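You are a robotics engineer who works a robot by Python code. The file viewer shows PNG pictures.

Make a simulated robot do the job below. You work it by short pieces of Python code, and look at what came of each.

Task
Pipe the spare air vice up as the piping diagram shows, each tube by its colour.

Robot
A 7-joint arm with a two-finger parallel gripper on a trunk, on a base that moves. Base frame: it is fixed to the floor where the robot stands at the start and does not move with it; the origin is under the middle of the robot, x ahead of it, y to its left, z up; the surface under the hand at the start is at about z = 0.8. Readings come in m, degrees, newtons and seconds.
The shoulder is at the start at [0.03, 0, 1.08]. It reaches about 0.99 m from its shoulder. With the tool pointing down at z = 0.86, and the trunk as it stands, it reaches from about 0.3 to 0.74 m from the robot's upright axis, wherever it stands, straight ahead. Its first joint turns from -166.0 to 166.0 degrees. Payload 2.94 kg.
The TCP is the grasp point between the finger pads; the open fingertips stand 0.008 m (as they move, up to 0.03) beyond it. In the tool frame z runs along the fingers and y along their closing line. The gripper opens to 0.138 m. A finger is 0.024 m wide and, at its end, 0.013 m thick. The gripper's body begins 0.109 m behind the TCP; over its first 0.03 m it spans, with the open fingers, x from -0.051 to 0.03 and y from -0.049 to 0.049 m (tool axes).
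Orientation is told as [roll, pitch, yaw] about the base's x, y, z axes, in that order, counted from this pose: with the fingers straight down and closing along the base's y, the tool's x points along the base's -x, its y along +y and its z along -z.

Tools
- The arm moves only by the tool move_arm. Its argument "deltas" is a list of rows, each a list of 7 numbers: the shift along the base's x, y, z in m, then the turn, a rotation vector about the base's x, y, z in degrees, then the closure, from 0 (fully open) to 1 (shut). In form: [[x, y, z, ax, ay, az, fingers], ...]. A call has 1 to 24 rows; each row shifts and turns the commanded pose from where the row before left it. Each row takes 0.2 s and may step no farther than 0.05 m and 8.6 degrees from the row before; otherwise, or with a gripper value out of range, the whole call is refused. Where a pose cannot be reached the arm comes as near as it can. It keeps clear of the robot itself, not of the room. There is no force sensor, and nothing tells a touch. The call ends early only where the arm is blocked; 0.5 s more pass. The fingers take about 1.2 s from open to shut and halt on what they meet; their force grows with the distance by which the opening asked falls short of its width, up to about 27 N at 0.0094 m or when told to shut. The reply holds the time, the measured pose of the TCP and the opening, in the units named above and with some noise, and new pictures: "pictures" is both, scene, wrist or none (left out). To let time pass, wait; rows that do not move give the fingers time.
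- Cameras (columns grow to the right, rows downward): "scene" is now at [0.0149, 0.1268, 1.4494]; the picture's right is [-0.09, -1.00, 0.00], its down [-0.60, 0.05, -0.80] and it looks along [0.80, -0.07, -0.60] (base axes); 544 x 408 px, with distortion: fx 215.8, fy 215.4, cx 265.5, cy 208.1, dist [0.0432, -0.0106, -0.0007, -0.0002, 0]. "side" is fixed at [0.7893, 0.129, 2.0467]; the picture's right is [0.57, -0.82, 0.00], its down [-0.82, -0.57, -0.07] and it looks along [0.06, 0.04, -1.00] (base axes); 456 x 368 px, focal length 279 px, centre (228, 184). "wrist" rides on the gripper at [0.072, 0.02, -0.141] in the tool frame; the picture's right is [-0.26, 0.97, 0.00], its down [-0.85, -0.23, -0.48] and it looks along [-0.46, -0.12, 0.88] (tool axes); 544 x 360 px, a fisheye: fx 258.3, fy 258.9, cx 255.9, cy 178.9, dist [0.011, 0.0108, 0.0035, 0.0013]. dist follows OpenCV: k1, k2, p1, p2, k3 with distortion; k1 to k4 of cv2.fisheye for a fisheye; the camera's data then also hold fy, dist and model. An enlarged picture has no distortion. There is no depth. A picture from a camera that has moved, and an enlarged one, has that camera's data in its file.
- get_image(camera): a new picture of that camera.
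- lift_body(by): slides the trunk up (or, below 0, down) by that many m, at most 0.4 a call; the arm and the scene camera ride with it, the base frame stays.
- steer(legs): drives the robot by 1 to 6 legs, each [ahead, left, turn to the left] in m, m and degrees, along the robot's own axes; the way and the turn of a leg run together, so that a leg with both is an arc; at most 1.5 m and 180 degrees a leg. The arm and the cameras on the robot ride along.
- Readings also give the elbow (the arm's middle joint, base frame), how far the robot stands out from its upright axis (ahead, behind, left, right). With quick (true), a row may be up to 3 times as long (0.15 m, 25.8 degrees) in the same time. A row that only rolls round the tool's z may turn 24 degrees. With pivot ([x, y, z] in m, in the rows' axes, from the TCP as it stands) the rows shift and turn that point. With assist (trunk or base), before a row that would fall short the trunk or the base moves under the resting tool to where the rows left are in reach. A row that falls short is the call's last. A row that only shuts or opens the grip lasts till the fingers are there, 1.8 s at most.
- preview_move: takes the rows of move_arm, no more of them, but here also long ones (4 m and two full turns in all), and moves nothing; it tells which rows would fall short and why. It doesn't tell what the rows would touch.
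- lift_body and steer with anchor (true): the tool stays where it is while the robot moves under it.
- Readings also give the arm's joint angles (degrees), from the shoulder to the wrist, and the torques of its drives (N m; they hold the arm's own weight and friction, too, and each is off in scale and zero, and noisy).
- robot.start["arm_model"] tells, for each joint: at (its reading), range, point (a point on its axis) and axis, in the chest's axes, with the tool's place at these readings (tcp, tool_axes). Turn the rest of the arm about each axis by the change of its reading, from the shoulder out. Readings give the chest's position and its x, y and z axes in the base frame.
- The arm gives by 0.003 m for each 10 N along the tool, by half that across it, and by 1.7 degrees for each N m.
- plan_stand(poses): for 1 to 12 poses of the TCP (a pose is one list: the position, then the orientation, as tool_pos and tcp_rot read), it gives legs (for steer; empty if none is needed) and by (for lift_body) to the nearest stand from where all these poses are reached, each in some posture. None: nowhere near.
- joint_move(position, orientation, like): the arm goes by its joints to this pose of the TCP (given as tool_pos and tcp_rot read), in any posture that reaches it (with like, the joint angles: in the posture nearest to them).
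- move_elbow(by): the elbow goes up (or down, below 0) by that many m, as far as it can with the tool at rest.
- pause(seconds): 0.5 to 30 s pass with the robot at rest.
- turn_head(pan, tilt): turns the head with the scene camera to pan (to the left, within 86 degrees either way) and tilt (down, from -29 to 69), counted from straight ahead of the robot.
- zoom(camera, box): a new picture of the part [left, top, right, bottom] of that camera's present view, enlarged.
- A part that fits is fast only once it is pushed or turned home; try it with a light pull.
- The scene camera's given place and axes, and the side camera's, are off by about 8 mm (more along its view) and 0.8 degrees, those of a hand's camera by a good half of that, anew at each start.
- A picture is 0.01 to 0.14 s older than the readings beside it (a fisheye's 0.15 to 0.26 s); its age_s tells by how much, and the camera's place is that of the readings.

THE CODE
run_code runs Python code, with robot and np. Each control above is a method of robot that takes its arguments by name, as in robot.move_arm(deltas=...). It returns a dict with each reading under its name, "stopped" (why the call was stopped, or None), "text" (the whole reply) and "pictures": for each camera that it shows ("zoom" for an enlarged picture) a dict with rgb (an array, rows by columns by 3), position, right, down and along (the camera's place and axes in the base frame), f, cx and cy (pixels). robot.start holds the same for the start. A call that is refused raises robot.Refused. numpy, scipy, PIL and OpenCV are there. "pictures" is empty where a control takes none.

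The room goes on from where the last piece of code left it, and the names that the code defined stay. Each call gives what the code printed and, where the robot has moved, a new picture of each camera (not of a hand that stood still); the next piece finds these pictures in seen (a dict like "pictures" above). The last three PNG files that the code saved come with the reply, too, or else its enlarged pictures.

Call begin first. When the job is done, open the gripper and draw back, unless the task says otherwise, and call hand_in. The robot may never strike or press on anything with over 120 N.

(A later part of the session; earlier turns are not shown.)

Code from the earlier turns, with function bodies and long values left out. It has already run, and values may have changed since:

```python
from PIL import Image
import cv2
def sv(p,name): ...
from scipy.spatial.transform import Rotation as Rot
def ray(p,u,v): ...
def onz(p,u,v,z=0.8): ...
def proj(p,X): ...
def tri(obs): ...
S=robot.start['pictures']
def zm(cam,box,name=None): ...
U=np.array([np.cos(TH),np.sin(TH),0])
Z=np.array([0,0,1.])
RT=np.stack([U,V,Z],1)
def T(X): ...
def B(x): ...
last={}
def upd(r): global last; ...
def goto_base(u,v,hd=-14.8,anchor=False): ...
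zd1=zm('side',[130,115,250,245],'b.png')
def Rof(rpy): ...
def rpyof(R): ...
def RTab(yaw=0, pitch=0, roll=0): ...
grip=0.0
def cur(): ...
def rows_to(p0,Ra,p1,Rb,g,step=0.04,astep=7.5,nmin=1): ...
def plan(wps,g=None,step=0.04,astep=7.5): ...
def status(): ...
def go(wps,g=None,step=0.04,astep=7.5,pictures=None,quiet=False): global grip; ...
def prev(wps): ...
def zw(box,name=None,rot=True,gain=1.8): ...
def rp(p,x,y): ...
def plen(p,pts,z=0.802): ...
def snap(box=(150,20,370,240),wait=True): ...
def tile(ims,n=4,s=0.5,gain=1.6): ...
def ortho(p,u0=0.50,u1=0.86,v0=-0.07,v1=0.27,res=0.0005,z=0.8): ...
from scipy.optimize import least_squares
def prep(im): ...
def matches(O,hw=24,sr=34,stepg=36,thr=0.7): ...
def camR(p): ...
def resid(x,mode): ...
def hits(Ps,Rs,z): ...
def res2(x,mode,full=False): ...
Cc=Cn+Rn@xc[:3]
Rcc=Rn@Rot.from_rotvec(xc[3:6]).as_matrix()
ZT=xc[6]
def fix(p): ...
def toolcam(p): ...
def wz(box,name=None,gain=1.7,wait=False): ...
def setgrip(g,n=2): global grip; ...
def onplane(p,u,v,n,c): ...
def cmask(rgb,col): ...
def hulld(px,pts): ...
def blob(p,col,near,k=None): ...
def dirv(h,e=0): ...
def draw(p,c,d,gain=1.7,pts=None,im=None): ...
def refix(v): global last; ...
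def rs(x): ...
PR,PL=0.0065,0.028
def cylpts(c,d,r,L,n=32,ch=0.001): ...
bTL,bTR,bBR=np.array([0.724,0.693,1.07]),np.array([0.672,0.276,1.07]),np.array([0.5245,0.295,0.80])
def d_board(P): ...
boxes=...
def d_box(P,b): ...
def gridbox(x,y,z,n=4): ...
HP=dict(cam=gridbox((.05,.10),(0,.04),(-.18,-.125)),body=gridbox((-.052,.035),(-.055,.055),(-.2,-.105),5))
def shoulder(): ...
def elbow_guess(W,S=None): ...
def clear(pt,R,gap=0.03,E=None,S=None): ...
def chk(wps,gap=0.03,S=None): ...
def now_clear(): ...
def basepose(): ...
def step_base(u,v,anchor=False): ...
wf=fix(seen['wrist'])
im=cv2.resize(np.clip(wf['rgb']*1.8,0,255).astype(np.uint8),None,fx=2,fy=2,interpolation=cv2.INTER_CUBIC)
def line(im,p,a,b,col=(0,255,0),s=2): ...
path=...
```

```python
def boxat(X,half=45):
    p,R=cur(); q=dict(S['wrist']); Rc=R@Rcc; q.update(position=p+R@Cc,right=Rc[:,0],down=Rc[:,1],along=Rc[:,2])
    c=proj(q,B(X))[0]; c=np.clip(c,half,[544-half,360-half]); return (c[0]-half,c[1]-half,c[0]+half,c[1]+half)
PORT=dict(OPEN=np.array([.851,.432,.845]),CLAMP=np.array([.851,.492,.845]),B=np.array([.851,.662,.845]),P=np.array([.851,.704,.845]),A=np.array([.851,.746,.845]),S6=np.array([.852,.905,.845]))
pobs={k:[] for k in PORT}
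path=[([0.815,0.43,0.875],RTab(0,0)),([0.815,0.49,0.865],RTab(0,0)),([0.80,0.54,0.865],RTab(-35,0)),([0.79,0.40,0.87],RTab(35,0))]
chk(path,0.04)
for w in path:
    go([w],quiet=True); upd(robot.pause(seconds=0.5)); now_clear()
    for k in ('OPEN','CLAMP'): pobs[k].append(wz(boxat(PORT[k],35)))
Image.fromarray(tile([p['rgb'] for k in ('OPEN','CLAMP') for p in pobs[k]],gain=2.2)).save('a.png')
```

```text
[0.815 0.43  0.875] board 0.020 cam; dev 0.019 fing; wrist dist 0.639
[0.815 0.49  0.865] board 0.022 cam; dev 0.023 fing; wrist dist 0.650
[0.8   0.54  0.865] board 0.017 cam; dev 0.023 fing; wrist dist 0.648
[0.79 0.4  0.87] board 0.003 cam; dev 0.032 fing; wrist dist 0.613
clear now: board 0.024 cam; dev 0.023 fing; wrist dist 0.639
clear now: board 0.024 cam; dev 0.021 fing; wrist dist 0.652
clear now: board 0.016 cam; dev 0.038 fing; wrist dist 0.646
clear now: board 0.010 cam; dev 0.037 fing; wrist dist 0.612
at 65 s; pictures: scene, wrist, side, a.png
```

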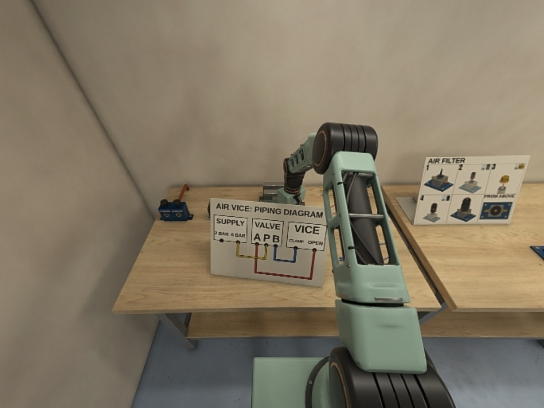

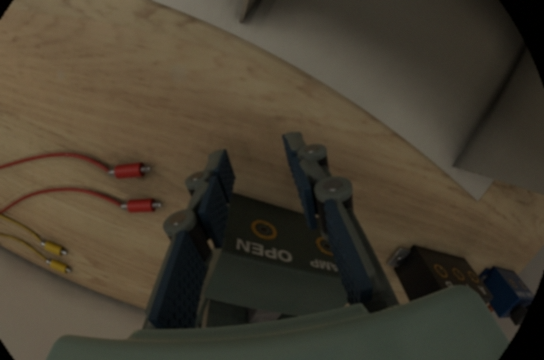

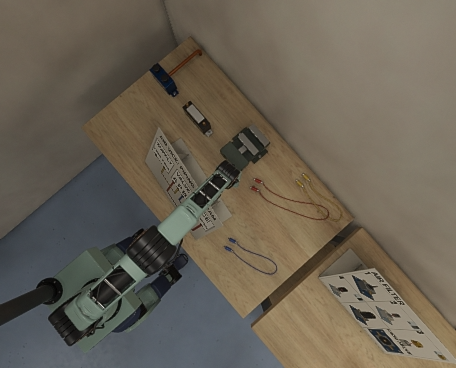

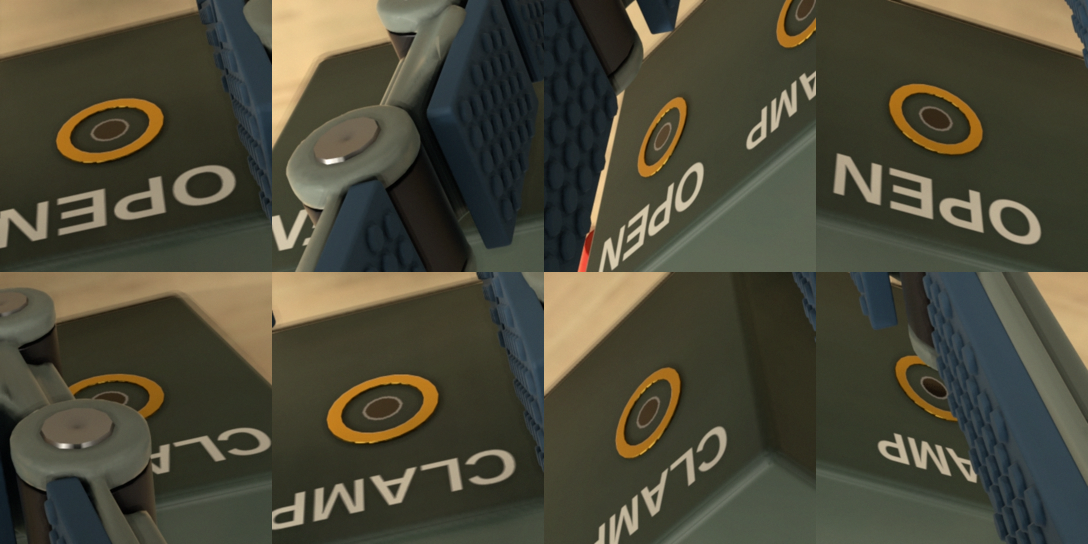

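```python
def ringpts(p,Xt,nh=0,rmax=0.0125,rmin=0.0045):
    # orange edge points near the port, split in inner/outer later
    f=cv2.GaussianBlur(p['rgb'].astype(np.float32),(0,0),0.8); s=f.sum(2)+12
    a=(f[...,0]-f[...,2]); m=((a/s>0.30)&(f[...,0]>f[...,1]*1.2))
    c=proj(p,B(Xt))[0]; sc_=p['f']/np.linalg.norm(B(Xt)-p['position'])
    yy,xx=np.mgrid[:m.shape[0],:m.shape[1]]; nearm=np.hypot(xx-c[0],yy-c[1])<sc_*0.016
    m&=nearm
    if m.sum()<100: return None
    thr=(np.median(a[m])+np.percentile(a[nearm],30))/2
    m2=((a>thr)&(cv2.dilate(m.astype(np.uint8),np.ones((5,5),np.uint8))>0)).astype(np.uint8)
    m2=cv2.resize((a*(cv2.dilate(m.astype(np.uint8),np.ones((7,7),np.uint8))>0)).astype(np.float32),None,fx=3,fy=3,interpolation=cv2.INTER_LINEAR)>thr
    cs=cv2.findContours(m2.astype(np.uint8),cv2.RETR_LIST,cv2.CHAIN_APPROX_NONE)[0]
    cs=[c_[::4,0] for c_ in cs if len(c_)>90]
    if not cs: return None
    return (np.concatenate(cs)+0.5)/3-0.5
def rays(p,pts):
    return np.array(p['along'])+((pts[:,0]-p['cx'])/p['f'])[:,None]*np.array(p['right'])+((pts[:,1]-p['cy'])/p['f'])[:,None]*np.array(p['down'])
def ringres(p,pts,Xt,nh,ro,ri):
    n=dirv(nh); X=B(Xt); d=rays(p,pts); o=p['position']; t=((X-o)@n)/(d@n); Q=o+d*t[:,None]-X
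    r=np.linalg.norm(Q,axis=1); e=np.where(r>(ro+ri)/2,r-ro,r-ri)
    return e*1000*0.2/np.linalg.norm(X-o)
def center0(p,pts,Xt):
    el=cv2.fitEllipse(cv2.convexHull(pts.astype(np.float32))); return T(onplane(p,*el[0],U,Xt[0]))
good={'OPEN':[0,2,3],'CLAMP':[1,2]}
for k in good:
    ob=[]
    for i in good[k]:
        p=pobs[k][i]; pts=ringpts(p,PORT[k]); el=cv2.fitEllipse(cv2.convexHull(pts.astype(np.float32))); ob.append((p,*el[0]))
    X,e=tri(ob); print(k,T(X),e); PORT[k]=T(X)
    for i in good[k]:
        p=pobs[k][i]; pts=ringpts(p,PORT[k]); c=center0(p,pts,PORT[k])
        s=least_squares(lambda x:ringres(p,pts,[PORT[k][0],x[0],x[1]],x[2],x[3],x[4]),[c[1],c[2],0,.0095,.0075],x_scale=[.001,.001,1,.001,.001],loss='cauchy',f_scale=0.1); print('  ',s.x,np.median(np.abs(s.fun)))
zd2=zm('side',[130,115,250,245]); Image.fromarray(np.hstack([zd1['rgb'],zd2['rgb']])).save('a.png')
```

```text
OPEN [0.8477 0.4272 0.8469] [0.0005, 0.0005, 0.0002]
   [0.4274 0.8472 0.6314 0.0111 0.0082] 0.02727178281938826
   [ 0.4243  0.8451 -2.3375  0.0116  0.0088] 0.1855895996597367
   [0.4271 0.8465 0.513  0.0111 0.0081] 0.033401940490972545
CLAMP [0.8465 0.4878 0.8483] [0.0006, 0.0006]
   [0.4878 0.8488 0.5724 0.0109 0.008 ] 0.03592647078993662
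   [0.487  0.8466 0.5677 0.0111 0.0081] 0.04173135687619621
at 65 s; pictures: a.png
```

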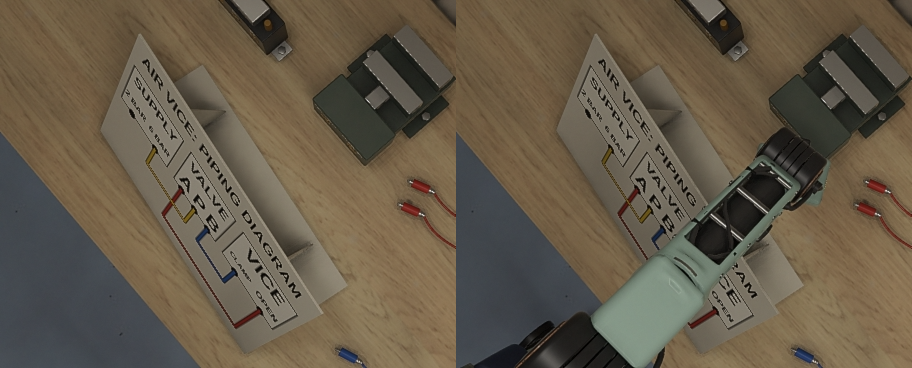

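```python
PORT['OPEN']=np.array([.8474,.4272,.847]); PORT['CLAMP']=np.array([.8468,.4875,.847]); NH=0.57
def chk(wps,gap=None,S=None,verbose=True):
    gap=last['finger_gap'] if gap is None else gap
    p,R=cur(); p=T(p); worst=[9,9]
    for w in wps:
        p1=np.array(w[0]) if w[0] is not None else p; R1=w[1] if len(w)>1 and w[1] is not None else R
        rv=Rot.from_matrix(R1@R.T).as_rotvec(); res=[clear(p+(p1-p)*s,Rot.from_rotvec(rv*s).as_matrix()@R,gap,S=S) for s in np.linspace(0.08,1,13)]
        a=min(res,key=lambda r:r[0]); b=min(res,key=lambda r:r[2]); worst=[min(worst[0],a[0]),min(worst[1],b[2])]
        if verbose: print(np.round(p1,3),'board %.3f %s; dev %.3f %s; wrist dist %.3f'%(a[0],a[1],b[2],b[3],res[-1][4]))
        p,R=p1,R1
    return worst
def sgo(wps,mb=0.01,md=0.005,**kw):
    w=chk(wps,verbose=False)
    if w[0]<mb or w[1]<md:
        chk(wps); raise RuntimeError('too close')
    rows,_,_=plan(wps,None,1.0,60); t=robot.preview_move(deltas=rows)['text']
    if 'every row is in reach' not in t: raise RuntimeError(t)
    return go(wps,**kw)
for k in ('vice','valve','supply'): boxes[k][0][0]=0.847
sgo([([0.81,0.39,0.88],RTab(35,0)),([0.80,0.17,0.93],RTab(60,0)),([0.76,0.14,0.93],RTab(110,0)),([0.64,0.18,0.875],RTab(110,0))],mb=0.008)
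setgrip(0.78); now_clear()
def fitplug(p,col,c0,h0,z=None,e0=0):
    z=ZT+PR if z is None else z
    c=blob(p,col,B([c0[0],c0[1],z])); m=T(onz(p,*c.mean(0),z))
    def rs(x):
        cc=B([x[0],x[1],z]); d=dirv(x[2],e0); e=hulld(proj(p,cylpts(cc,d,PR,PL)),c)+0.5
        # the cone hides the rear face: count points inside the outline there but little
        rear=proj(p,cc-d*PL/2)[0]; sc_=p['f']/np.linalg.norm(cc-p['position'])
        w=np.where((np.linalg.norm(c-rear,axis=1)<sc_*0.0058)&(e<0),0.05,1.0)
        return e*w
    s=least_squares(rs,[m[0],m[1],h0],x_scale=[.001,.001,1],loss='cauchy')
    return np.array([s.x[0],s.x[1],z]),s.x[2],np.median(np.abs(s.fun))
w=wz(boxat([.636,.19,.808],35),wait=True)
c,h,e=fitplug(w,'b',[.636,.19],110); print(c,h,e)
Image.fromarray(draw(w,B(c),dirv(h))).save('a.png')
```

```text
tcp uvz [0.6394 0.1789 0.8756] heading 110.3 toolz [ 0.0051 -0.0037 -1.    ] gap 0.0388 q [37.0, 49.5, 20.1, 103.8, -30.1, 31.6, -107.9] elbow [0.4248 0.1914 1.4298] t 69.2
  err 0.0014 m 0.47 deg
clear now: board 0.029 body; dev 0.252 body; wrist dist 0.495
[0.6347 0.1902 0.8085] 111.64148648609567 0.9487746537127697
at 70 s; pictures: scene, wrist, side, a.png
```

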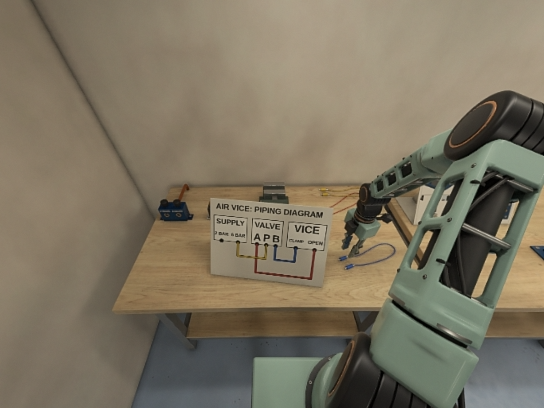

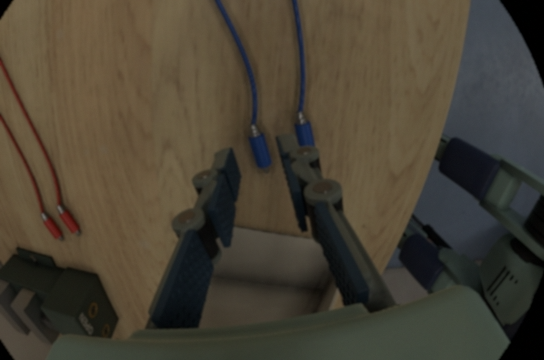

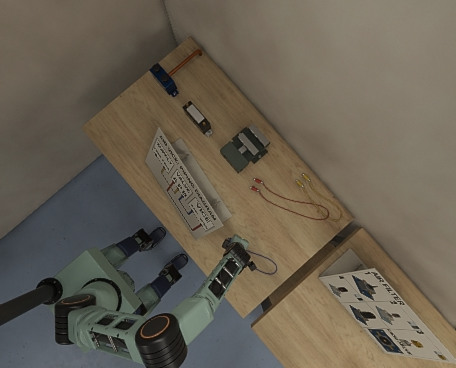

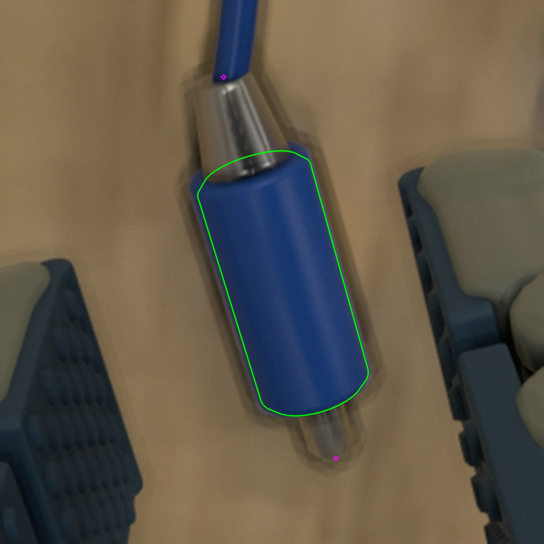

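```python
def fine(pt,R,n=3,tol=0.0006,atol=0.25,step=0.02):
    for i in range(n):
        go([(pt,R)],quiet=True,step=step)
        p,Rm=cur(); e=np.linalg.norm(T(p)-pt); ea=np.degrees(Rot.from_matrix(R@Rm.T).magnitude())
        if (e<tol and ea<atol) or last.get('stopped'): break
    status(); print('  fine err %.4f %.2f'%(e,ea),'torques',last['joint torques'])
def hv(h): return np.array([np.cos(np.radians(h)),np.sin(np.radians(h)),0])
gp=c-0.003*hv(h); gp[2]=ZT+0.04
chk([(gp,RTab(h)),(gp-[0,0,.014],RTab(h))])
fine(gp,RTab(h))
gp[2]=ZT+0.0275
fine(gp,RTab(h)); now_clear()
GB=(226,115,296,185)
w=wz(GB,wait=True); c2,h2,e=fitplug(w,'b',c,h); print(c2,h2,e,'in tool',w['tR'].T@(B(c2)-w['tp']))
Image.fromarray(draw(w,B(c2),dirv(h2))).save('a.png')
a=zm('scene',[330,235,380,280],'b.png')
```

```text
[0.636 0.187 0.842] board 0.024 body; dev 0.239 body; wrist dist 0.495
[0.636 0.187 0.828] board 0.024 body; dev 0.236 body; wrist dist 0.498
tcp uvz [0.6369 0.1869 0.8409] heading 111.3 toolz [ 0.0029 -0.0026 -1.    ] gap 0.0299 q [34.9, 53.4, 18.0, 103.4, -32.0, 28.1, -106.6] elbow [0.4416 0.1898 1.4089] t 72.3
  fine err 0.0016 0.41 torques [0.1, -19.2, 1.4, -4.73, -0.06, -0.13, 0.03]
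tcp uvz [0.6362 0.1866 0.8308] heading 111.8 toolz [ 0.0045 -0.0019 -1.    ] gap 0.0299 q [34.5, 54.8, 17.4, 102.9, -32.7, 27.1, -106.6] elbow [0.4523 0.1906 1.3998] t 74.1
  fine err 0.0016 0.32 torques [0.07, -19.47, 1.38, -4.49, -0.04, -0.09, 0.0]
clear now: board 0.027 body; dev 0.237 body; wrist dist 0.497
[0.6355 0.1905 0.8085] 111.50802667452007 1.5333702201379231 in tool [-0.0037 -0.0007  0.0223]
at 75 s; pictures: scene, wrist, side, a.png, b.png
```

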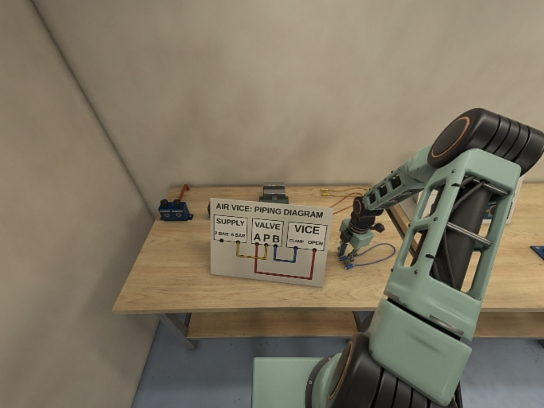

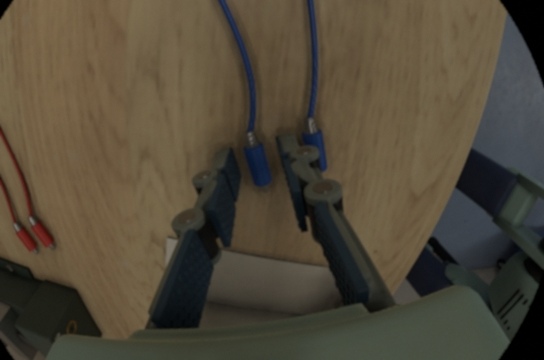

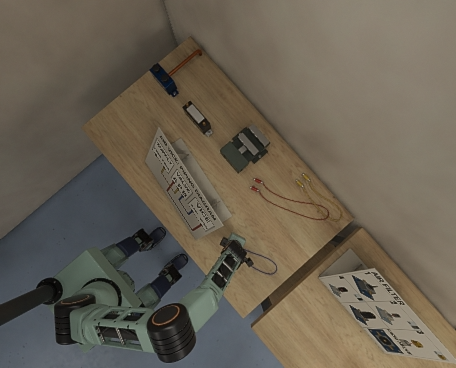

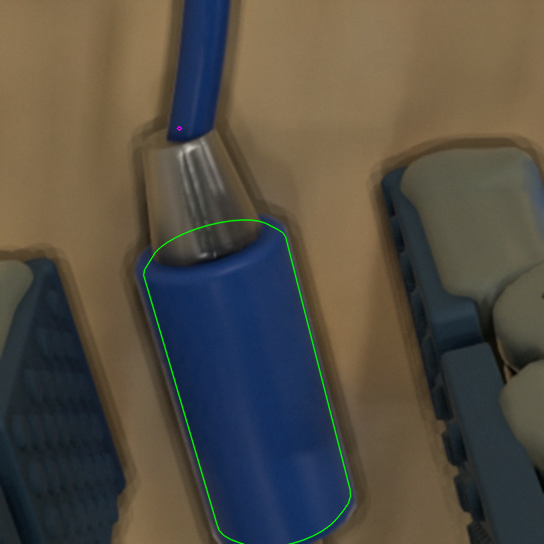

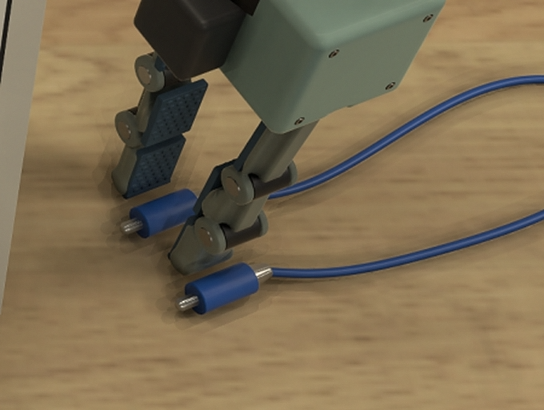

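```python
def nudge(d,rv=(0,0,0),n=1,g=None):
    global grip
    if g is not None: grip=g
    d=B(d)/n; rv=B(rv)/n
    return upd(robot.move_arm(deltas=[[*map(float,d),*map(float,rv),float(grip)]]*n))
GB=(216,110,306,200)
ref=wz(GB,wait=True); r0=T(cur()[0]); 
def gray(p): return cv2.GaussianBlur(p['rgb'].astype(np.float32).mean(2),(0,0),1.0)
def shift(a,b,box):
    x0,y0,x1,y1=box; c=cv2.matchTemplate(gray(b),gray(a)[y0:y1,x0:x1],cv2.TM_CCOEFF_NORMED); _,mx,_,(x,y)=cv2.minMaxLoc(c); return x-x0,y-y0,mx
cum=np.zeros(3); Rt=RT.T@cur()[1]
for d in [(0,.001,0),(0,.001,0),(0,.001,0),(0,-.001,0),(0,-.001,0),(0,-.001,0),(.001,0,0),(.001,0,0),(-.001,0,0),(-.001,0,0)]:
    nudge(d); cum+=d; w=wz(GB,wait=True); sx,sy,mx=shift(ref,w,(200,140,300,300))
    a=onplane(toolcam(ref),250,220,[0,0,1],.02); b=onplane(toolcam(ref),250+sx,220+sy,[0,0,1],.02)
    print('cmd',cum*1000,'read',((T(cur()[0])-r0)*1000).round(1),'camread',(T(w['tp']-ref['tp'])*1000).round(1),'seen',(Rt@(a-b)*1000).round(1),last['tcp_rot'])
Image.fromarray(np.clip(ref['rgb']*1.7,0,255).astype(np.uint8)).save('a.png')
```

```text
cmd [0. 1. 0.] read [ 0.5 -0.4 -1.3] camread [ 0.3 -0.1 -0.9] seen [-0.   1.1 -0. ] [-0.2, 0.2, 97.0]
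cmd [0. 2. 0.] read [0.2 1.8 0.6] camread [ 0.   1.9 -0.3] seen [ 0.1  2.  -0. ] [-0.2, 0.2, 97.0]
cmd [0. 3. 0.] read [-0.5  3.5 -1.1] camread [ 0.1  2.4 -0.7] seen [ 0.   3.1 -0. ] [-0.2, 0.2, 97.0]
cmd [0. 2. 0.] read [-0.2  0.7 -0.4] camread [-0.3  1.1 -0.3] seen [ 0.1  2.  -0. ] [-0.2, 0.2, 97.0]
cmd [0. 1. 0.] read [-0.9  0.9  0.2] camread [-0.3  0.   0.2] seen [ 0.1  1.  -0. ] [-0.2, 0.2, 97.0]
cmd [0. 0. 0.] read [-0.6  1.2  0.8] camread [-0.4 -0.4  1. ] seen [ 0.1 -0.1  0. ] [-0.2, 0.2, 97.0]
cmd [1. 0. 0.] read [ 0.3 -0.7 -1.2] camread [ 0.5 -0.9 -0.9] seen [1.1 0.  0. ] [-0.2, 0.2, 97.0]
cmd [2. 0. 0.] read [2.1 0.2 0.4] camread [ 2.1  0.3 -0.3] seen [2. 0. 0.] [-0.2, 0.2, 97.0]
cmd [1. 0. 0.] read [ 1.4 -1.5  0.5] camread [ 1.1 -1.5  0.1] seen [ 1.1 -0.1  0. ] [-0.2, 0.2, 97.0]
cmd [0. 0. 0.] read [ 0.9 -0.4 -0.2] camread [ 0.2 -0.2 -0.4] seen [ 0.1 -0.1  0. ] [-0.2, 0.2, 97.0]
at 85 s; pictures: scene, wrist, side, a.png
```

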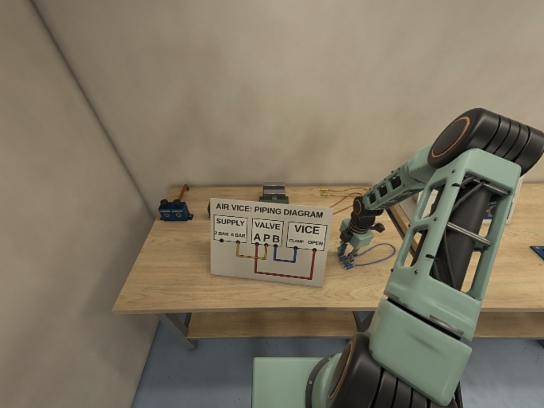

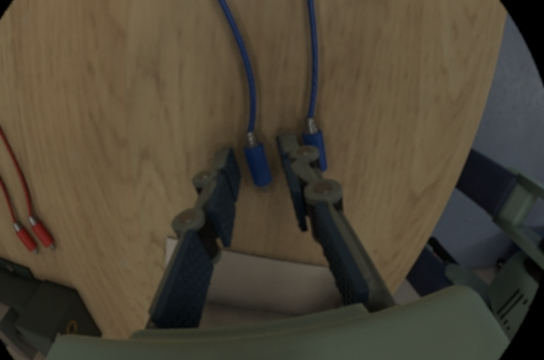

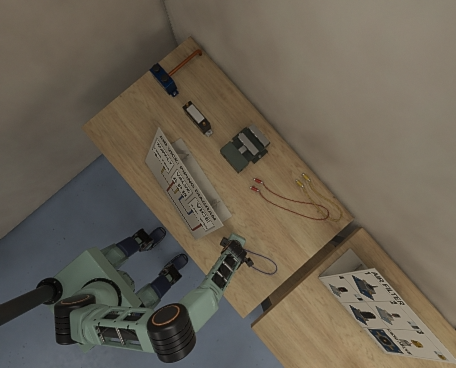

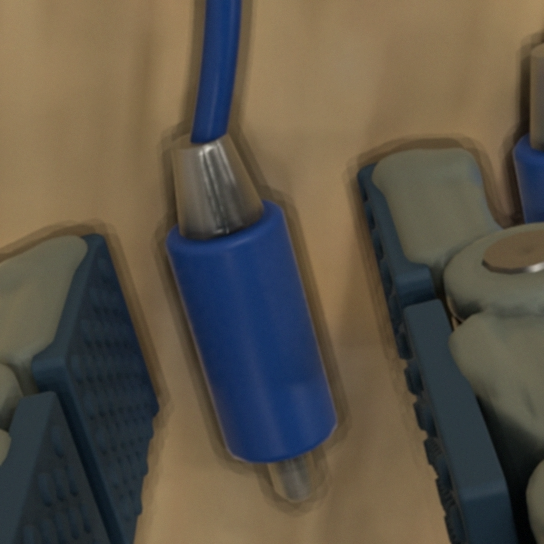

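```python
CP=None;CR=None;hist=[]
def meas(): return np.array(last['tool_pos']),Rof(last['tcp_rot'])
def resync():
    global CP,CR,hist
    CP,CR=meas(); hist=[(np.zeros(3),np.zeros(3))]
def cur(): return CP.copy(),CR.copy()
def send(rows,**kw):
    global CP,CR
    r=upd(robot.move_arm(deltas=rows,**kw))
    for w in rows:
        CP=CP+np.array(w[:3]); CR=Rot.from_rotvec(w[3:6],degrees=True).as_matrix()@CR
    p,R=meas(); e=p-CP; ea=Rot.from_matrix(R@CR.T).as_rotvec()
    if r.get('stopped') or np.linalg.norm(e)>0.012 or 'short' in r['text'] or 'block' in r['text']:
        print('!!',T(e),r['text']); resync()
    elif np.abs(np.array(rows)[:,:6]).sum()>0: hist.append((e,ea))
    return r
def rebias(n=12):
    global CP,CR,hist
    e=np.mean([h[0] for h in hist[-n:]],0); ea=np.mean([h[1] for h in hist[-n:]],0)
    CP=CP+e; CR=Rot.from_rotvec(ea).as_matrix()@CR; hist=[(a-e,b-ea) for a,b in hist]
    print('rebias mm',(T(e)*1000).round(1),'deg',np.degrees(T(ea)).round(2),'n',min(n,len(hist)))
def nudge(d,rv=(0,0,0),n=1,g=None):
    global grip
    if g is not None: grip=g
    d=B(d)/n; rv=B(rv)/n
    return send([[*map(float,d),*map(float,rv),float(grip)]]*n)
def lag(): return (T(meas()[0]-CP)*1000).round(1)
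def go(wps,g=None,step=0.04,astep=7.5,pictures=None,quiet=False):
    global grip
    rows,p,R=plan(wps,g,step,astep)
    if g is not None: grip=g
    for i in range(0,len(rows),24):
        r=send(rows[i:i+24])
        if r.get('stopped'): raise RuntimeError('stopped')
    if not quiet: status(); print('  read-cmd mm',lag())
    return r
def fix(p):
    q=dict(p); Rc=CR@Rcc
    q.update(position=CP+CR@Cc,right=Rc[:,0],down=Rc[:,1],along=Rc[:,2],tp=CP.copy(),tR=CR.copy()); return q
def step_base(u,v,anchor=False):
    c,h=basepose(); d=B([u-c[0],v-c[1],0]); h_=np.radians(h)
    legs=[[float(d[:2]@[np.cos(h_),np.sin(h_)]),float(d[:2]@[-np.sin(h_),np.cos(h_)]),0.0]]
    r=upd(robot.steer(legs=legs,anchor=True) if anchor else robot.steer(legs=legs)); resync(); print('base',basepose(),r['stands out']); status(); return r
def cval(rgb,col):
    f=cv2.GaussianBlur(rgb.astype(np.float32),(0,0),0.8); R_,G_,B_=f[...,0],f[...,1],f[...,2]; s=f.sum(2)+12
    return R_,G_,B_,s
def cmask(rgb,col):
    R_,G_,B_,s=cval(rgb,col)
    if col=='b': return ((B_-R_)/s>0.0)&((B_-G_)/s>0.035)&(cv2.dilate((((B_-R_)/s>0.13)&((B_-G_)/s>0.12)).astype(np.uint8),np.ones((9,9),np.uint8))>0)
    if col=='r': return (R_-G_)/s>0.19
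    if col=='y': return ((G_-B_)/s>0.21)&(G_>0.6*R_)
resync(); a_=hv(h); ob=[]
for d in [a_*0.015,-a_*0.03,a_*0.015+[0,0,0.03],hv(h+90)*0.004,-hv(h+90)*0.008,hv(h+90)*0.004-[0,0,0.03]]:
    nudge(d,n=2); ob.append(wz((196,80,326,210),wait=True))
rebias()
cs=[blob(o,'b',B(c)) for o in ob]
def plugres(p,c_,cc,d,r,L):
    e=hulld(proj(p,cylpts(cc,d,r,L)),c_)+0.5
    rear=proj(p,cc-d*L/2)[0]; sc_=p['f']/np.linalg.norm(cc-p['position'])
    return e*np.where((np.linalg.norm(c_-rear,axis=1)<sc_*0.0062)&(e<0),0.05,1.0)
s=least_squares(lambda x:np.concatenate([plugres(o,c_,B(x[:3]),dirv(x[3]),x[4],x[5]) for o,c_ in zip(ob,cs)]),[*c,h,.007,.03],x_scale=[.001]*3+[1,.001,.001],loss='cauchy'); print(s.x,np.median(np.abs(s.fun)))
o=ob[-1]; print('plug in tool',o['tR'].T@(B(s.x[:3])-o['tp']))
PR,PL=s.x[4:6]
Image.fromarray(tile([draw(o,B(s.x[:3]),dirv(s.x[3])) for o in ob],n=3,s=0.7,gain=1)).save('a.png')
```

```text
rebias mm [-0.9  0.1  0.1] deg [-0.01 -0.02  0.  ] n 7
[  0.6362   0.1912   0.8068 112.0024   0.007    0.0295] 0.7181674424995776
plug in tool [-0.005  -0.0008  0.0237]
at 93 s; pictures: scene, wrist, side, a.png
```

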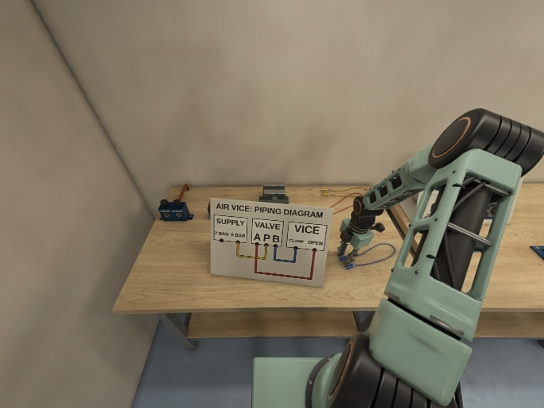

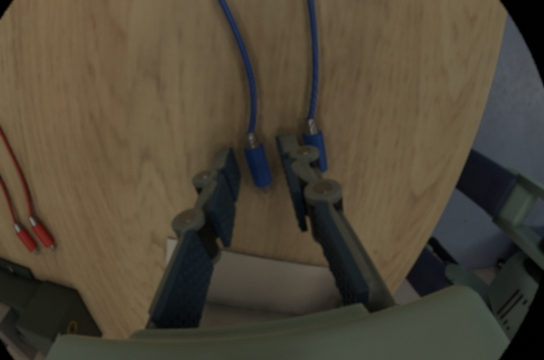

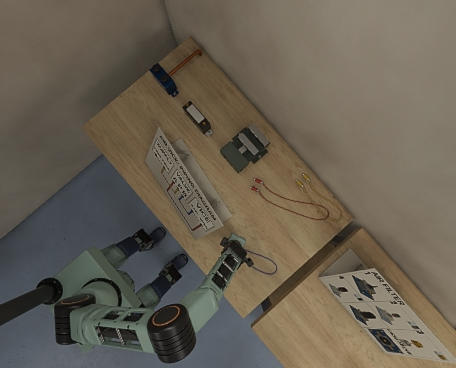

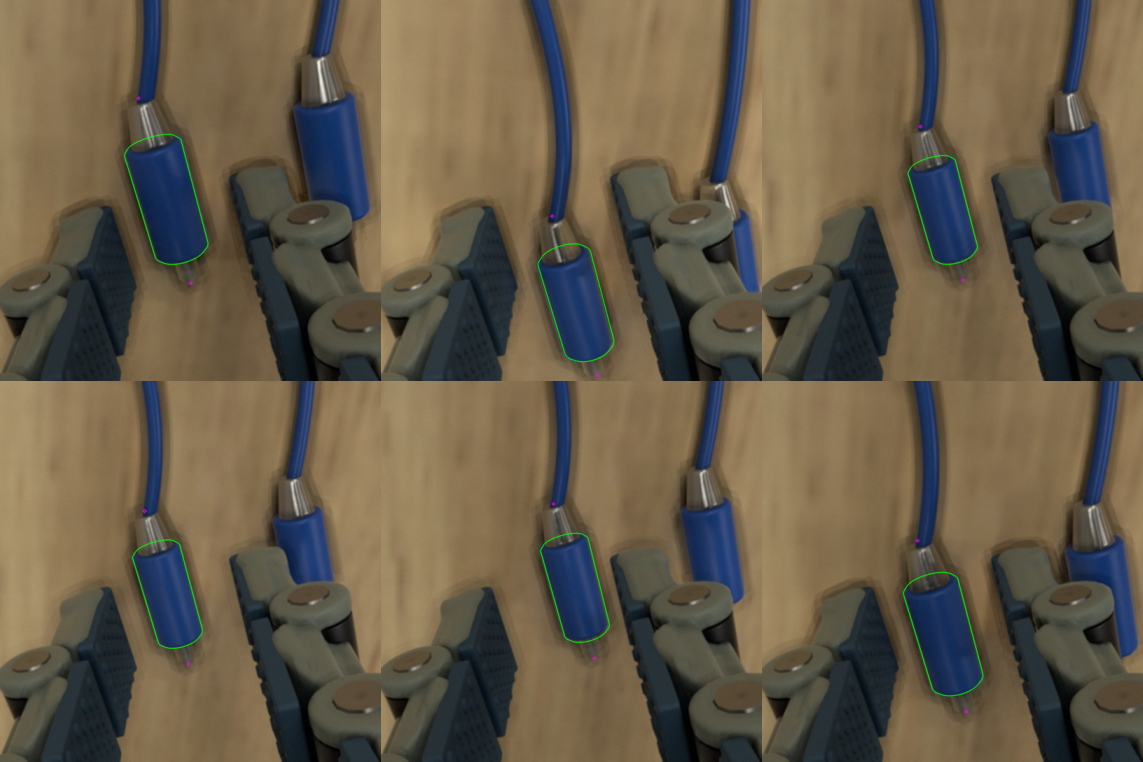

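```python
ZT=0.80; PR=0.007; PL=0.0296
dt=np.array([-0.005+0.003,-0.0008,0.0237-0.0195])
nudge(T(CR@dt)); status(); print(lag(),last['joint torques'])
wpre=wz(GB,wait=True)
def fitplug(p,col,c0,h0,z=None,e0=0):
    z=ZT+PR if z is None else z
    c=blob(p,col,B([c0[0],c0[1],z])); m=T(onz(p,*c.mean(0),z))
    s=least_squares(lambda x:plugres(p,c,B([x[0],x[1],z]),dirv(x[2],e0),PR,PL),[m[0],m[1],h0],x_scale=[.001,.001,1],loss='cauchy')
    return np.array([s.x[0],s.x[1],z]),s.x[2],np.median(np.abs(s.fun))
c2,h2,e=fitplug(wpre,'b',c,h); print(c2,h2,e,'in tool',CR.T@(B(c2)-CP))
print(setgrip(0.87,1),setgrip(1.0,3))
wg=wz(GB,wait=True)
nudge([0,0,0.03],n=2)
wl=wz(GB,wait=True); print(last['finger_gap'])
Image.fromarray(tile([wpre['rgb'],wg['rgb'],wl['rgb']],n=3,s=0.8,gain=1.8)).save('a.png')
a=zm('scene',[330,235,380,280],'b.png')
```

```text
tcp uvz [0.6363 0.1886 0.8264] heading 111.8 toolz [ 0.0049 -0.0021 -1.    ] gap 0.0299 q [34.5, 55.1, 17.5, 102.6, -33.1, 27.2, -106.1] elbow [0.4478 0.1877 1.3999] t 92.9
[ 0.4 -2.1  3.6] [-0.66, -15.46, 2.12, -3.15, 0.25, -0.57, 0.11]
[0.6357 0.1912 0.807 ] 112.01851717231193 1.150930547220097 in tool [-0.0027 -0.0004  0.0193]
0.0154 0.0135
0.0
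at 102 s; pictures: scene, wrist, side, a.png, b.png
```

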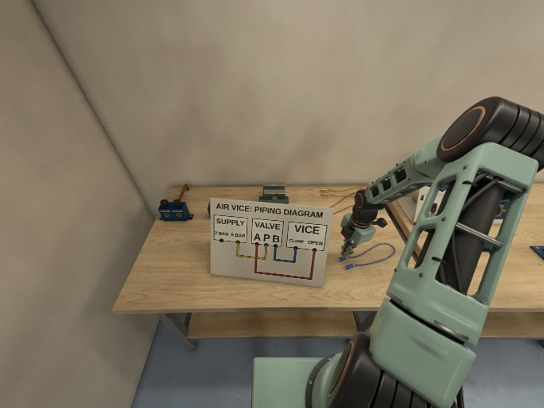

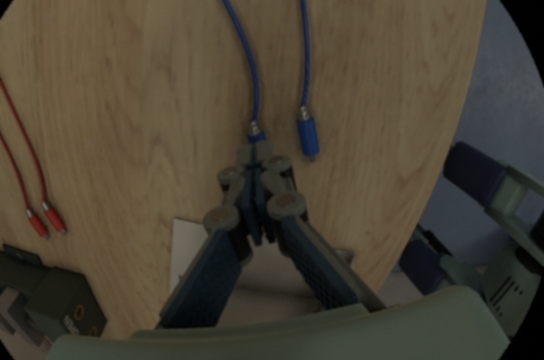

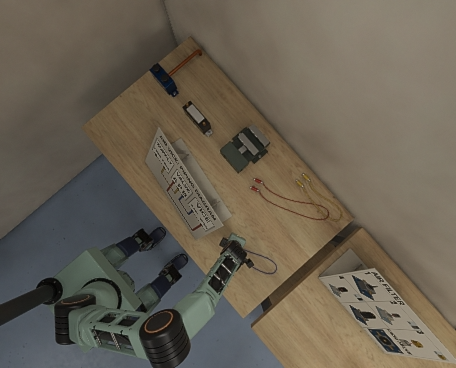

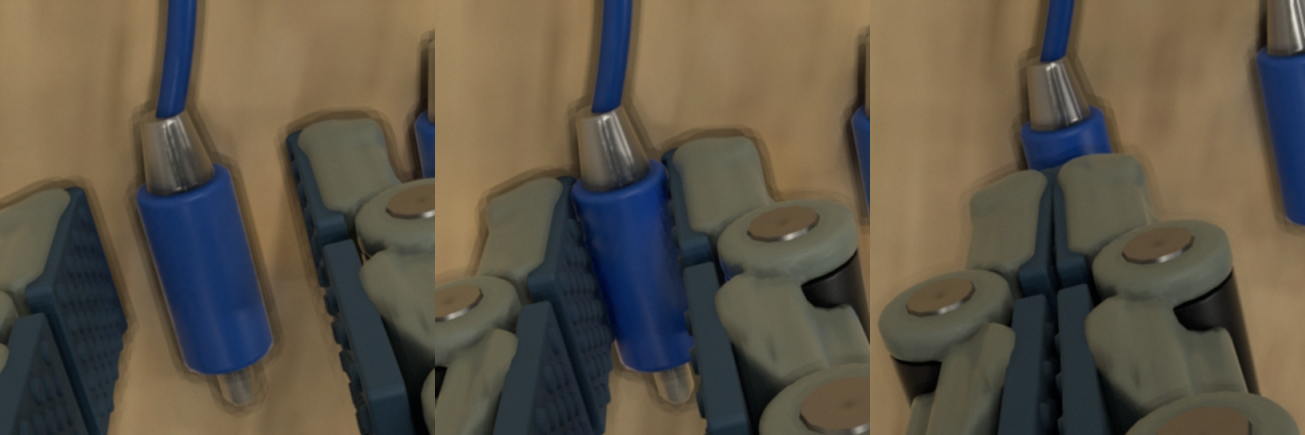

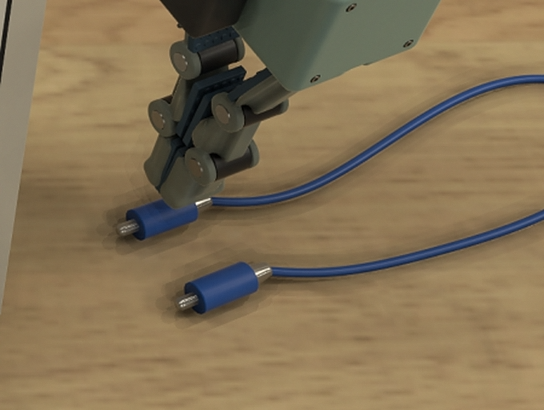

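```python
print(setgrip(0.84,2))
def fitplug3(p,col,c0,h0):
    c=blob(p,col,B(c0))
    s=least_squares(lambda x:plugres(p,c,B(x[:3]),dirv(x[3]),PR,PL),[*c0,h0],x_scale=[.001,.001,.001,1],loss='cauchy'); return s.x
w=wz(GB,wait=True); c3,h3,e=fitplug(w,'b',c,h); print(c3,h3,e,'in tool',CR.T@(B(c3)-CP)); status()
def woodshift(a,b,box):
    x0,y0,x1,y1=box; ga=gray(a); gb=gray(b); ga=ga-cv2.GaussianBlur(ga,(0,0),8); gb=gb-cv2.GaussianBlur(gb,(0,0),8)
    c=cv2.matchTemplate(gb,ga[y0:y1,x0:x1],cv2.TM_CCOEFF_NORMED); _,mx,_,(x,y)=cv2.minMaxLoc(c)
    dx=0.5*(c[y,x-1]-c[y,x+1])/(c[y,x-1]-2*mx+c[y,x+1]); dy=0.5*(c[y-1,x]-c[y+1,x])/(c[y-1,x]-2*mx+c[y+1,x])
    return x+dx-x0,y+dy-y0,mx
gp=c3-0.003*hv(h3); gp[2]=0.836
go([(gp,None)])
seq=[]
for i in range(9):
    w=wz(GB,wait=True); cc,hh,e=fitplug(w,'b',c3,h3); seq.append(w)
    print('z cmd %.4f'%CP[2],'lag',lag(),'plug apparent',((cc-c3)@hv(h3)*1000).round(2),((cc-c3)@hv(h3+90)*1000).round(2),'gap',last['finger_gap'],last['joint torques'])
    if i<8: nudge([0,0,-0.001])
Image.fromarray(tile([seq[0]['rgb'],seq[4]['rgb'],seq[8]['rgb']],n=3,s=0.8,gain=1.8)).save('a.png')
a=zm('scene',[335,240,365,270],'b.png')
```

```text
0.0222
[0.6345 0.1924 0.807 ] 110.661322308712 0.3980637265990411 in tool [-0.0044  0.0004  0.0493]
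tcp uvz [0.6363 0.1886 0.8564] heading 111.8 toolz [ 0.0049 -0.0021 -1.    ] gap 0.0222 q [35.8, 51.6, 19.4, 104.1, -32.0, 29.7, -106.9] elbow [0.4336 0.1913 1.4162] t 103.0
tcp uvz [0.6356 0.1896 0.836 ] heading 111.8 toolz [ 0.0049 -0.0021 -1.    ] gap 0.0222 q [34.7, 54.2, 18.0, 103.2, -32.9, 27.8, -106.0] elbow [0.4453 0.1913 1.4033] t 103.7
  read-cmd mm [-0.6 -0.3 -0.7]
z cmd 0.8360 lag [-0.5 -0.3 -0.6] plug apparent 0.78 0.08 gap 0.0222 [0.37, -19.75, 1.61, -4.22, 0.01, -0.03, -0.02]
z cmd 0.8350 lag [-1.  -1.3  0.7] plug apparent 0.75 0.14 gap 0.0222 [0.46, -19.54, 1.62, -4.12, 0.01, -0.03, -0.01]
z cmd 0.8340 lag [-0.2  0.4 -0.4] plug apparent 0.76 0.15 gap 0.0222 [0.63, -19.51, 1.67, -4.1, 0.0, 0.0, -0.01]
z cmd 0.8330 lag [-0.1  0.2  0.1] plug apparent 0.78 0.16 gap 0.0222 [0.55, -19.52, 1.78, -4.11, 0.02, 0.02, 0.0]
z cmd 0.8320 lag [-0.3 -0.6  0.6] plug apparent 0.79 0.16 gap 0.0222 [0.64, -19.63, 1.74, -4.04, 0.0, -0.01, -0.02]
z cmd 0.8310 lag [0.6 0.4 0.2] plug apparent 0.8 0.17 gap 0.0222 [0.49, -19.43, 1.73, -4.1, 0.03, -0.02, 0.02]
z cmd 0.8300 lag [0.  0.9 0.4] plug apparent 0.81 0.18 gap 0.0222 [0.35, -19.6, 1.53, -4.1, 0.01, -0.01, -0.01]
z cmd 0.8290 lag [0.6 0.7 1.2] plug apparent -0.16 0.59 gap 0.0222 [0.4, -19.12, 1.66, -3.82, 0.02, 0.01, 0.03]
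z cmd 0.8280 lag [0.6 0.7 2.2] plug apparent -0.71 0.7 gap 0.0222 [0.63, -18.26, 1.47, -3.82, 0.04, -0.01, 0.01]
at 112 s; pictures: scene, wrist, side, a.png, b.png
```

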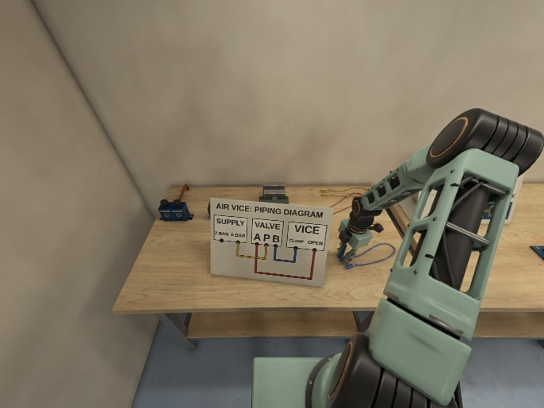

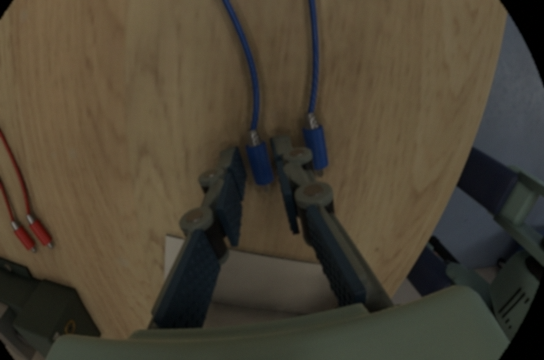

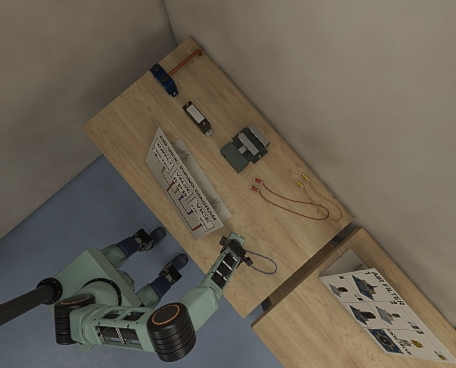

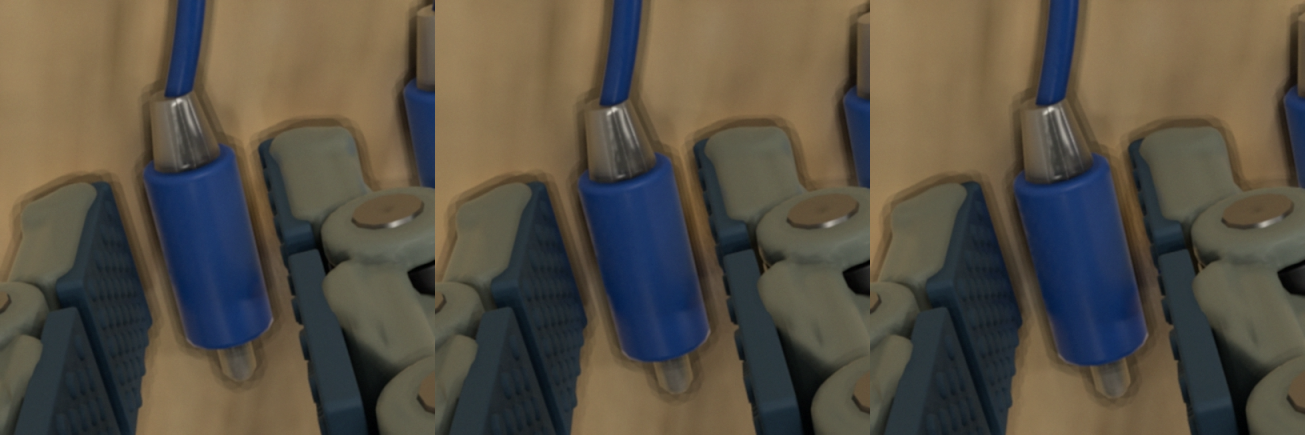

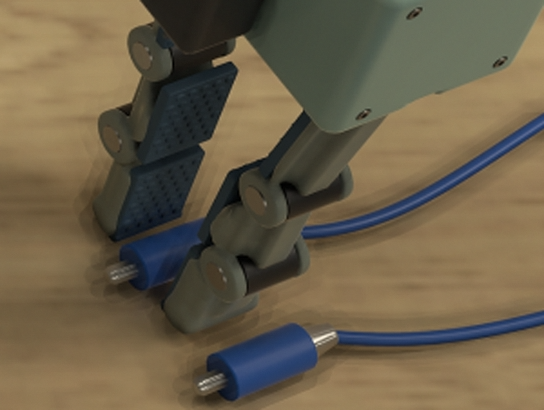

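```python
nudge([0,0,0.0024]); status()
ims=[]
for g in (0.88,0.91,0.94):
    setgrip(g,2); w=wz(GB,wait=True); ims.append(w['rgb']); print(g,last['finger_gap'],lag(),last['joint torques'])
for i in range(3):
    nudge([0,0,0.003]); w=wz(GB,wait=True); ims.append(w['rgb']); print(last['finger_gap'],lag())
Image.fromarray(tile(ims,n=3,s=0.8,gain=1.8)).save('a.png')
a=zm('scene',[335,240,365,270],'b.png')
```

```text
tcp uvz [0.6356 0.1896 0.8304] heading 111.8 toolz [ 0.0049 -0.0021 -1.    ] gap 0.0222 q [34.3, 54.8, 17.7, 103.1, -33.2, 27.2, -105.7] elbow [0.4518 0.1921 1.3984] t 112.2
0.88 0.0169 [-0.2  0.8  0.1] [0.55, -19.41, 1.61, -4.29, 0.0, -0.02, -0.01]
0.91 0.0141 [-0.2  0.8  0. ] [0.34, -19.47, 1.59, -4.31, 0.0, -0.04, -0.03]
0.94 0.0141 [-0.2  0.8  0. ] [0.49, -19.67, 1.7, -4.21, 0.01, -0.04, 0.0]
0.0141 [-0.8  0.5 -0.2]
0.0141 [ 1.2 -0.2 -0.7]
0.0141 [ 0.4  0.8 -0.6]
at 119 s; pictures: scene, wrist, side, a.png, b.png
```

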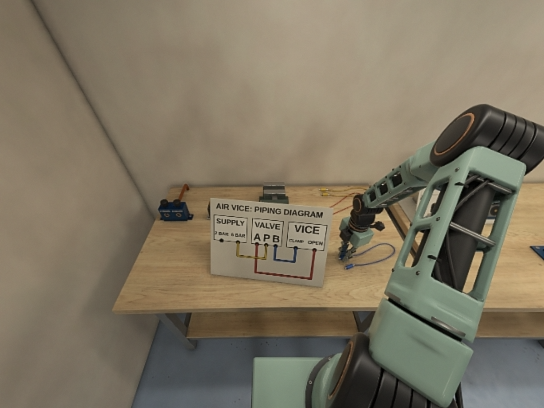

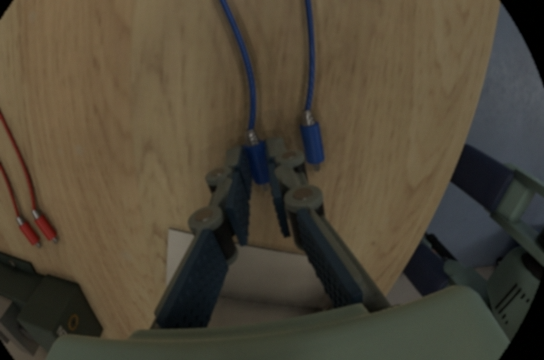

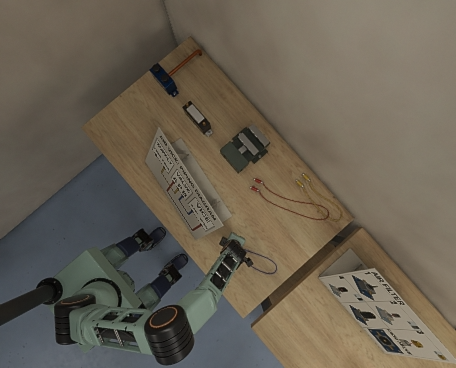

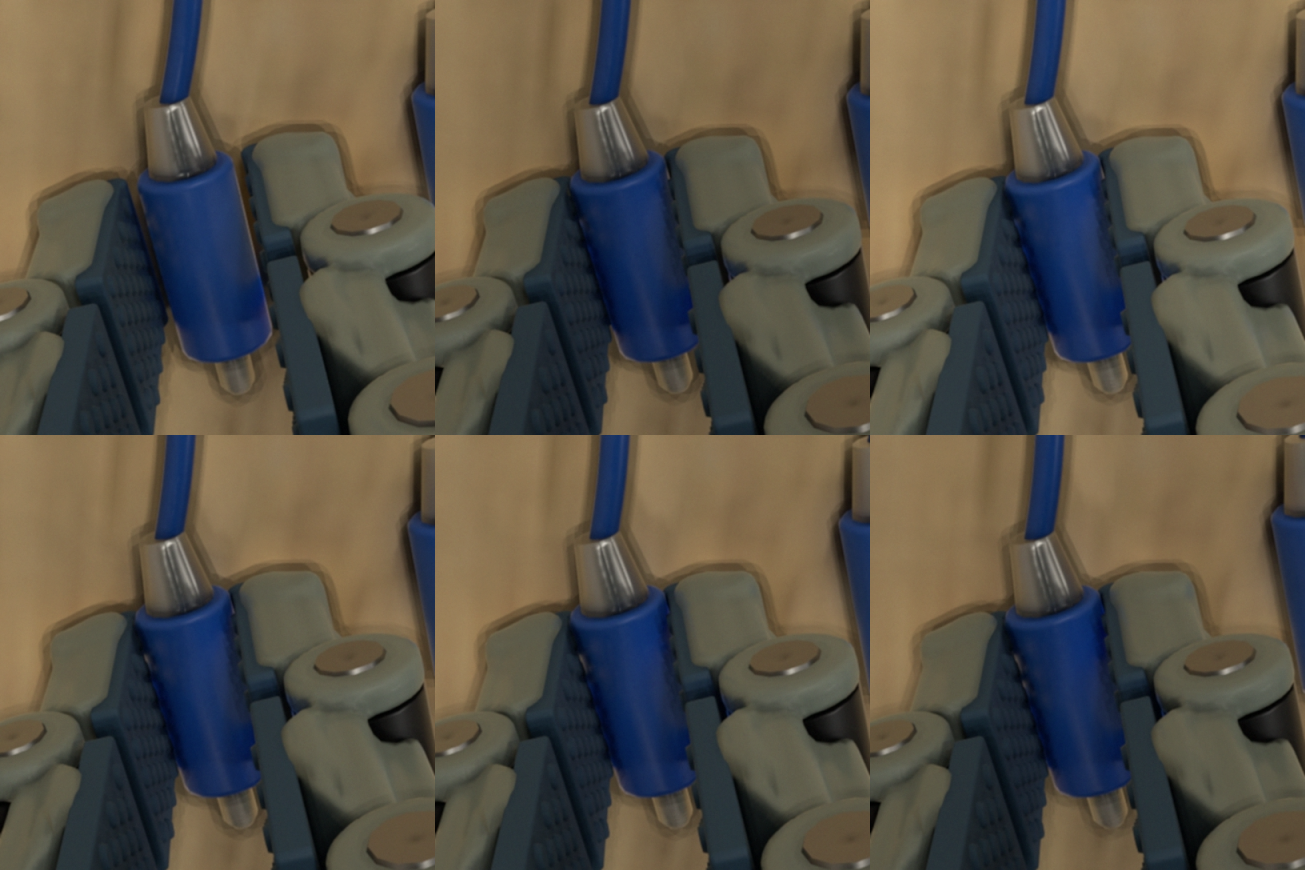

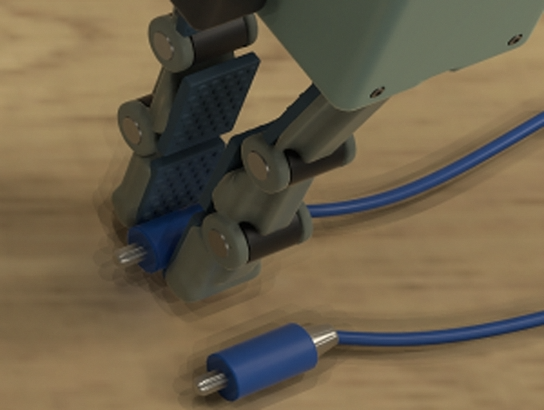

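```python
TB=(0,0,0,0)
def heldshift(a,b): 
    out=[]
    for box in [(165,185,300,250),(225,420,335,475)]:
        x0,y0,x1,y1=box; ca=cmask(a['rgb'],COL).astype(np.float32); cb=cmask(b['rgb'],COL).astype(np.float32)
        ca=cv2.GaussianBlur(ca,(0,0),1.5); cb=cv2.GaussianBlur(cb,(0,0),1.5)
        c=cv2.matchTemplate(cb[max(0,y0-60):y1+60,x0-40:x1+40],ca[y0:y1,x0:x1],cv2.TM_SQDIFF); _,_,(x,y),_=cv2.minMaxLoc(c); out.append((x-40,y-min(60,y0)))
    return out
COL='b'
h0=wz(GB,wait=True)
upd(robot.pause(seconds=10)); h1=wz(GB); print(heldshift(h0,h1),last['finger_gap'])
nudge([0,0,0.03],n=3); h2_=wz(GB,wait=True); print(heldshift(h0,h2_),last['finger_gap'])
Image.fromarray(tile([h0['rgb'],h2_['rgb']],n=2,s=1,gain=1.8)).save('a.png')
```

```text
[(0, 0), (0, 0)] 0.0137
[(0, 1), (0, 0)] 0.0137
at 131 s; pictures: scene, wrist, side, a.png
```

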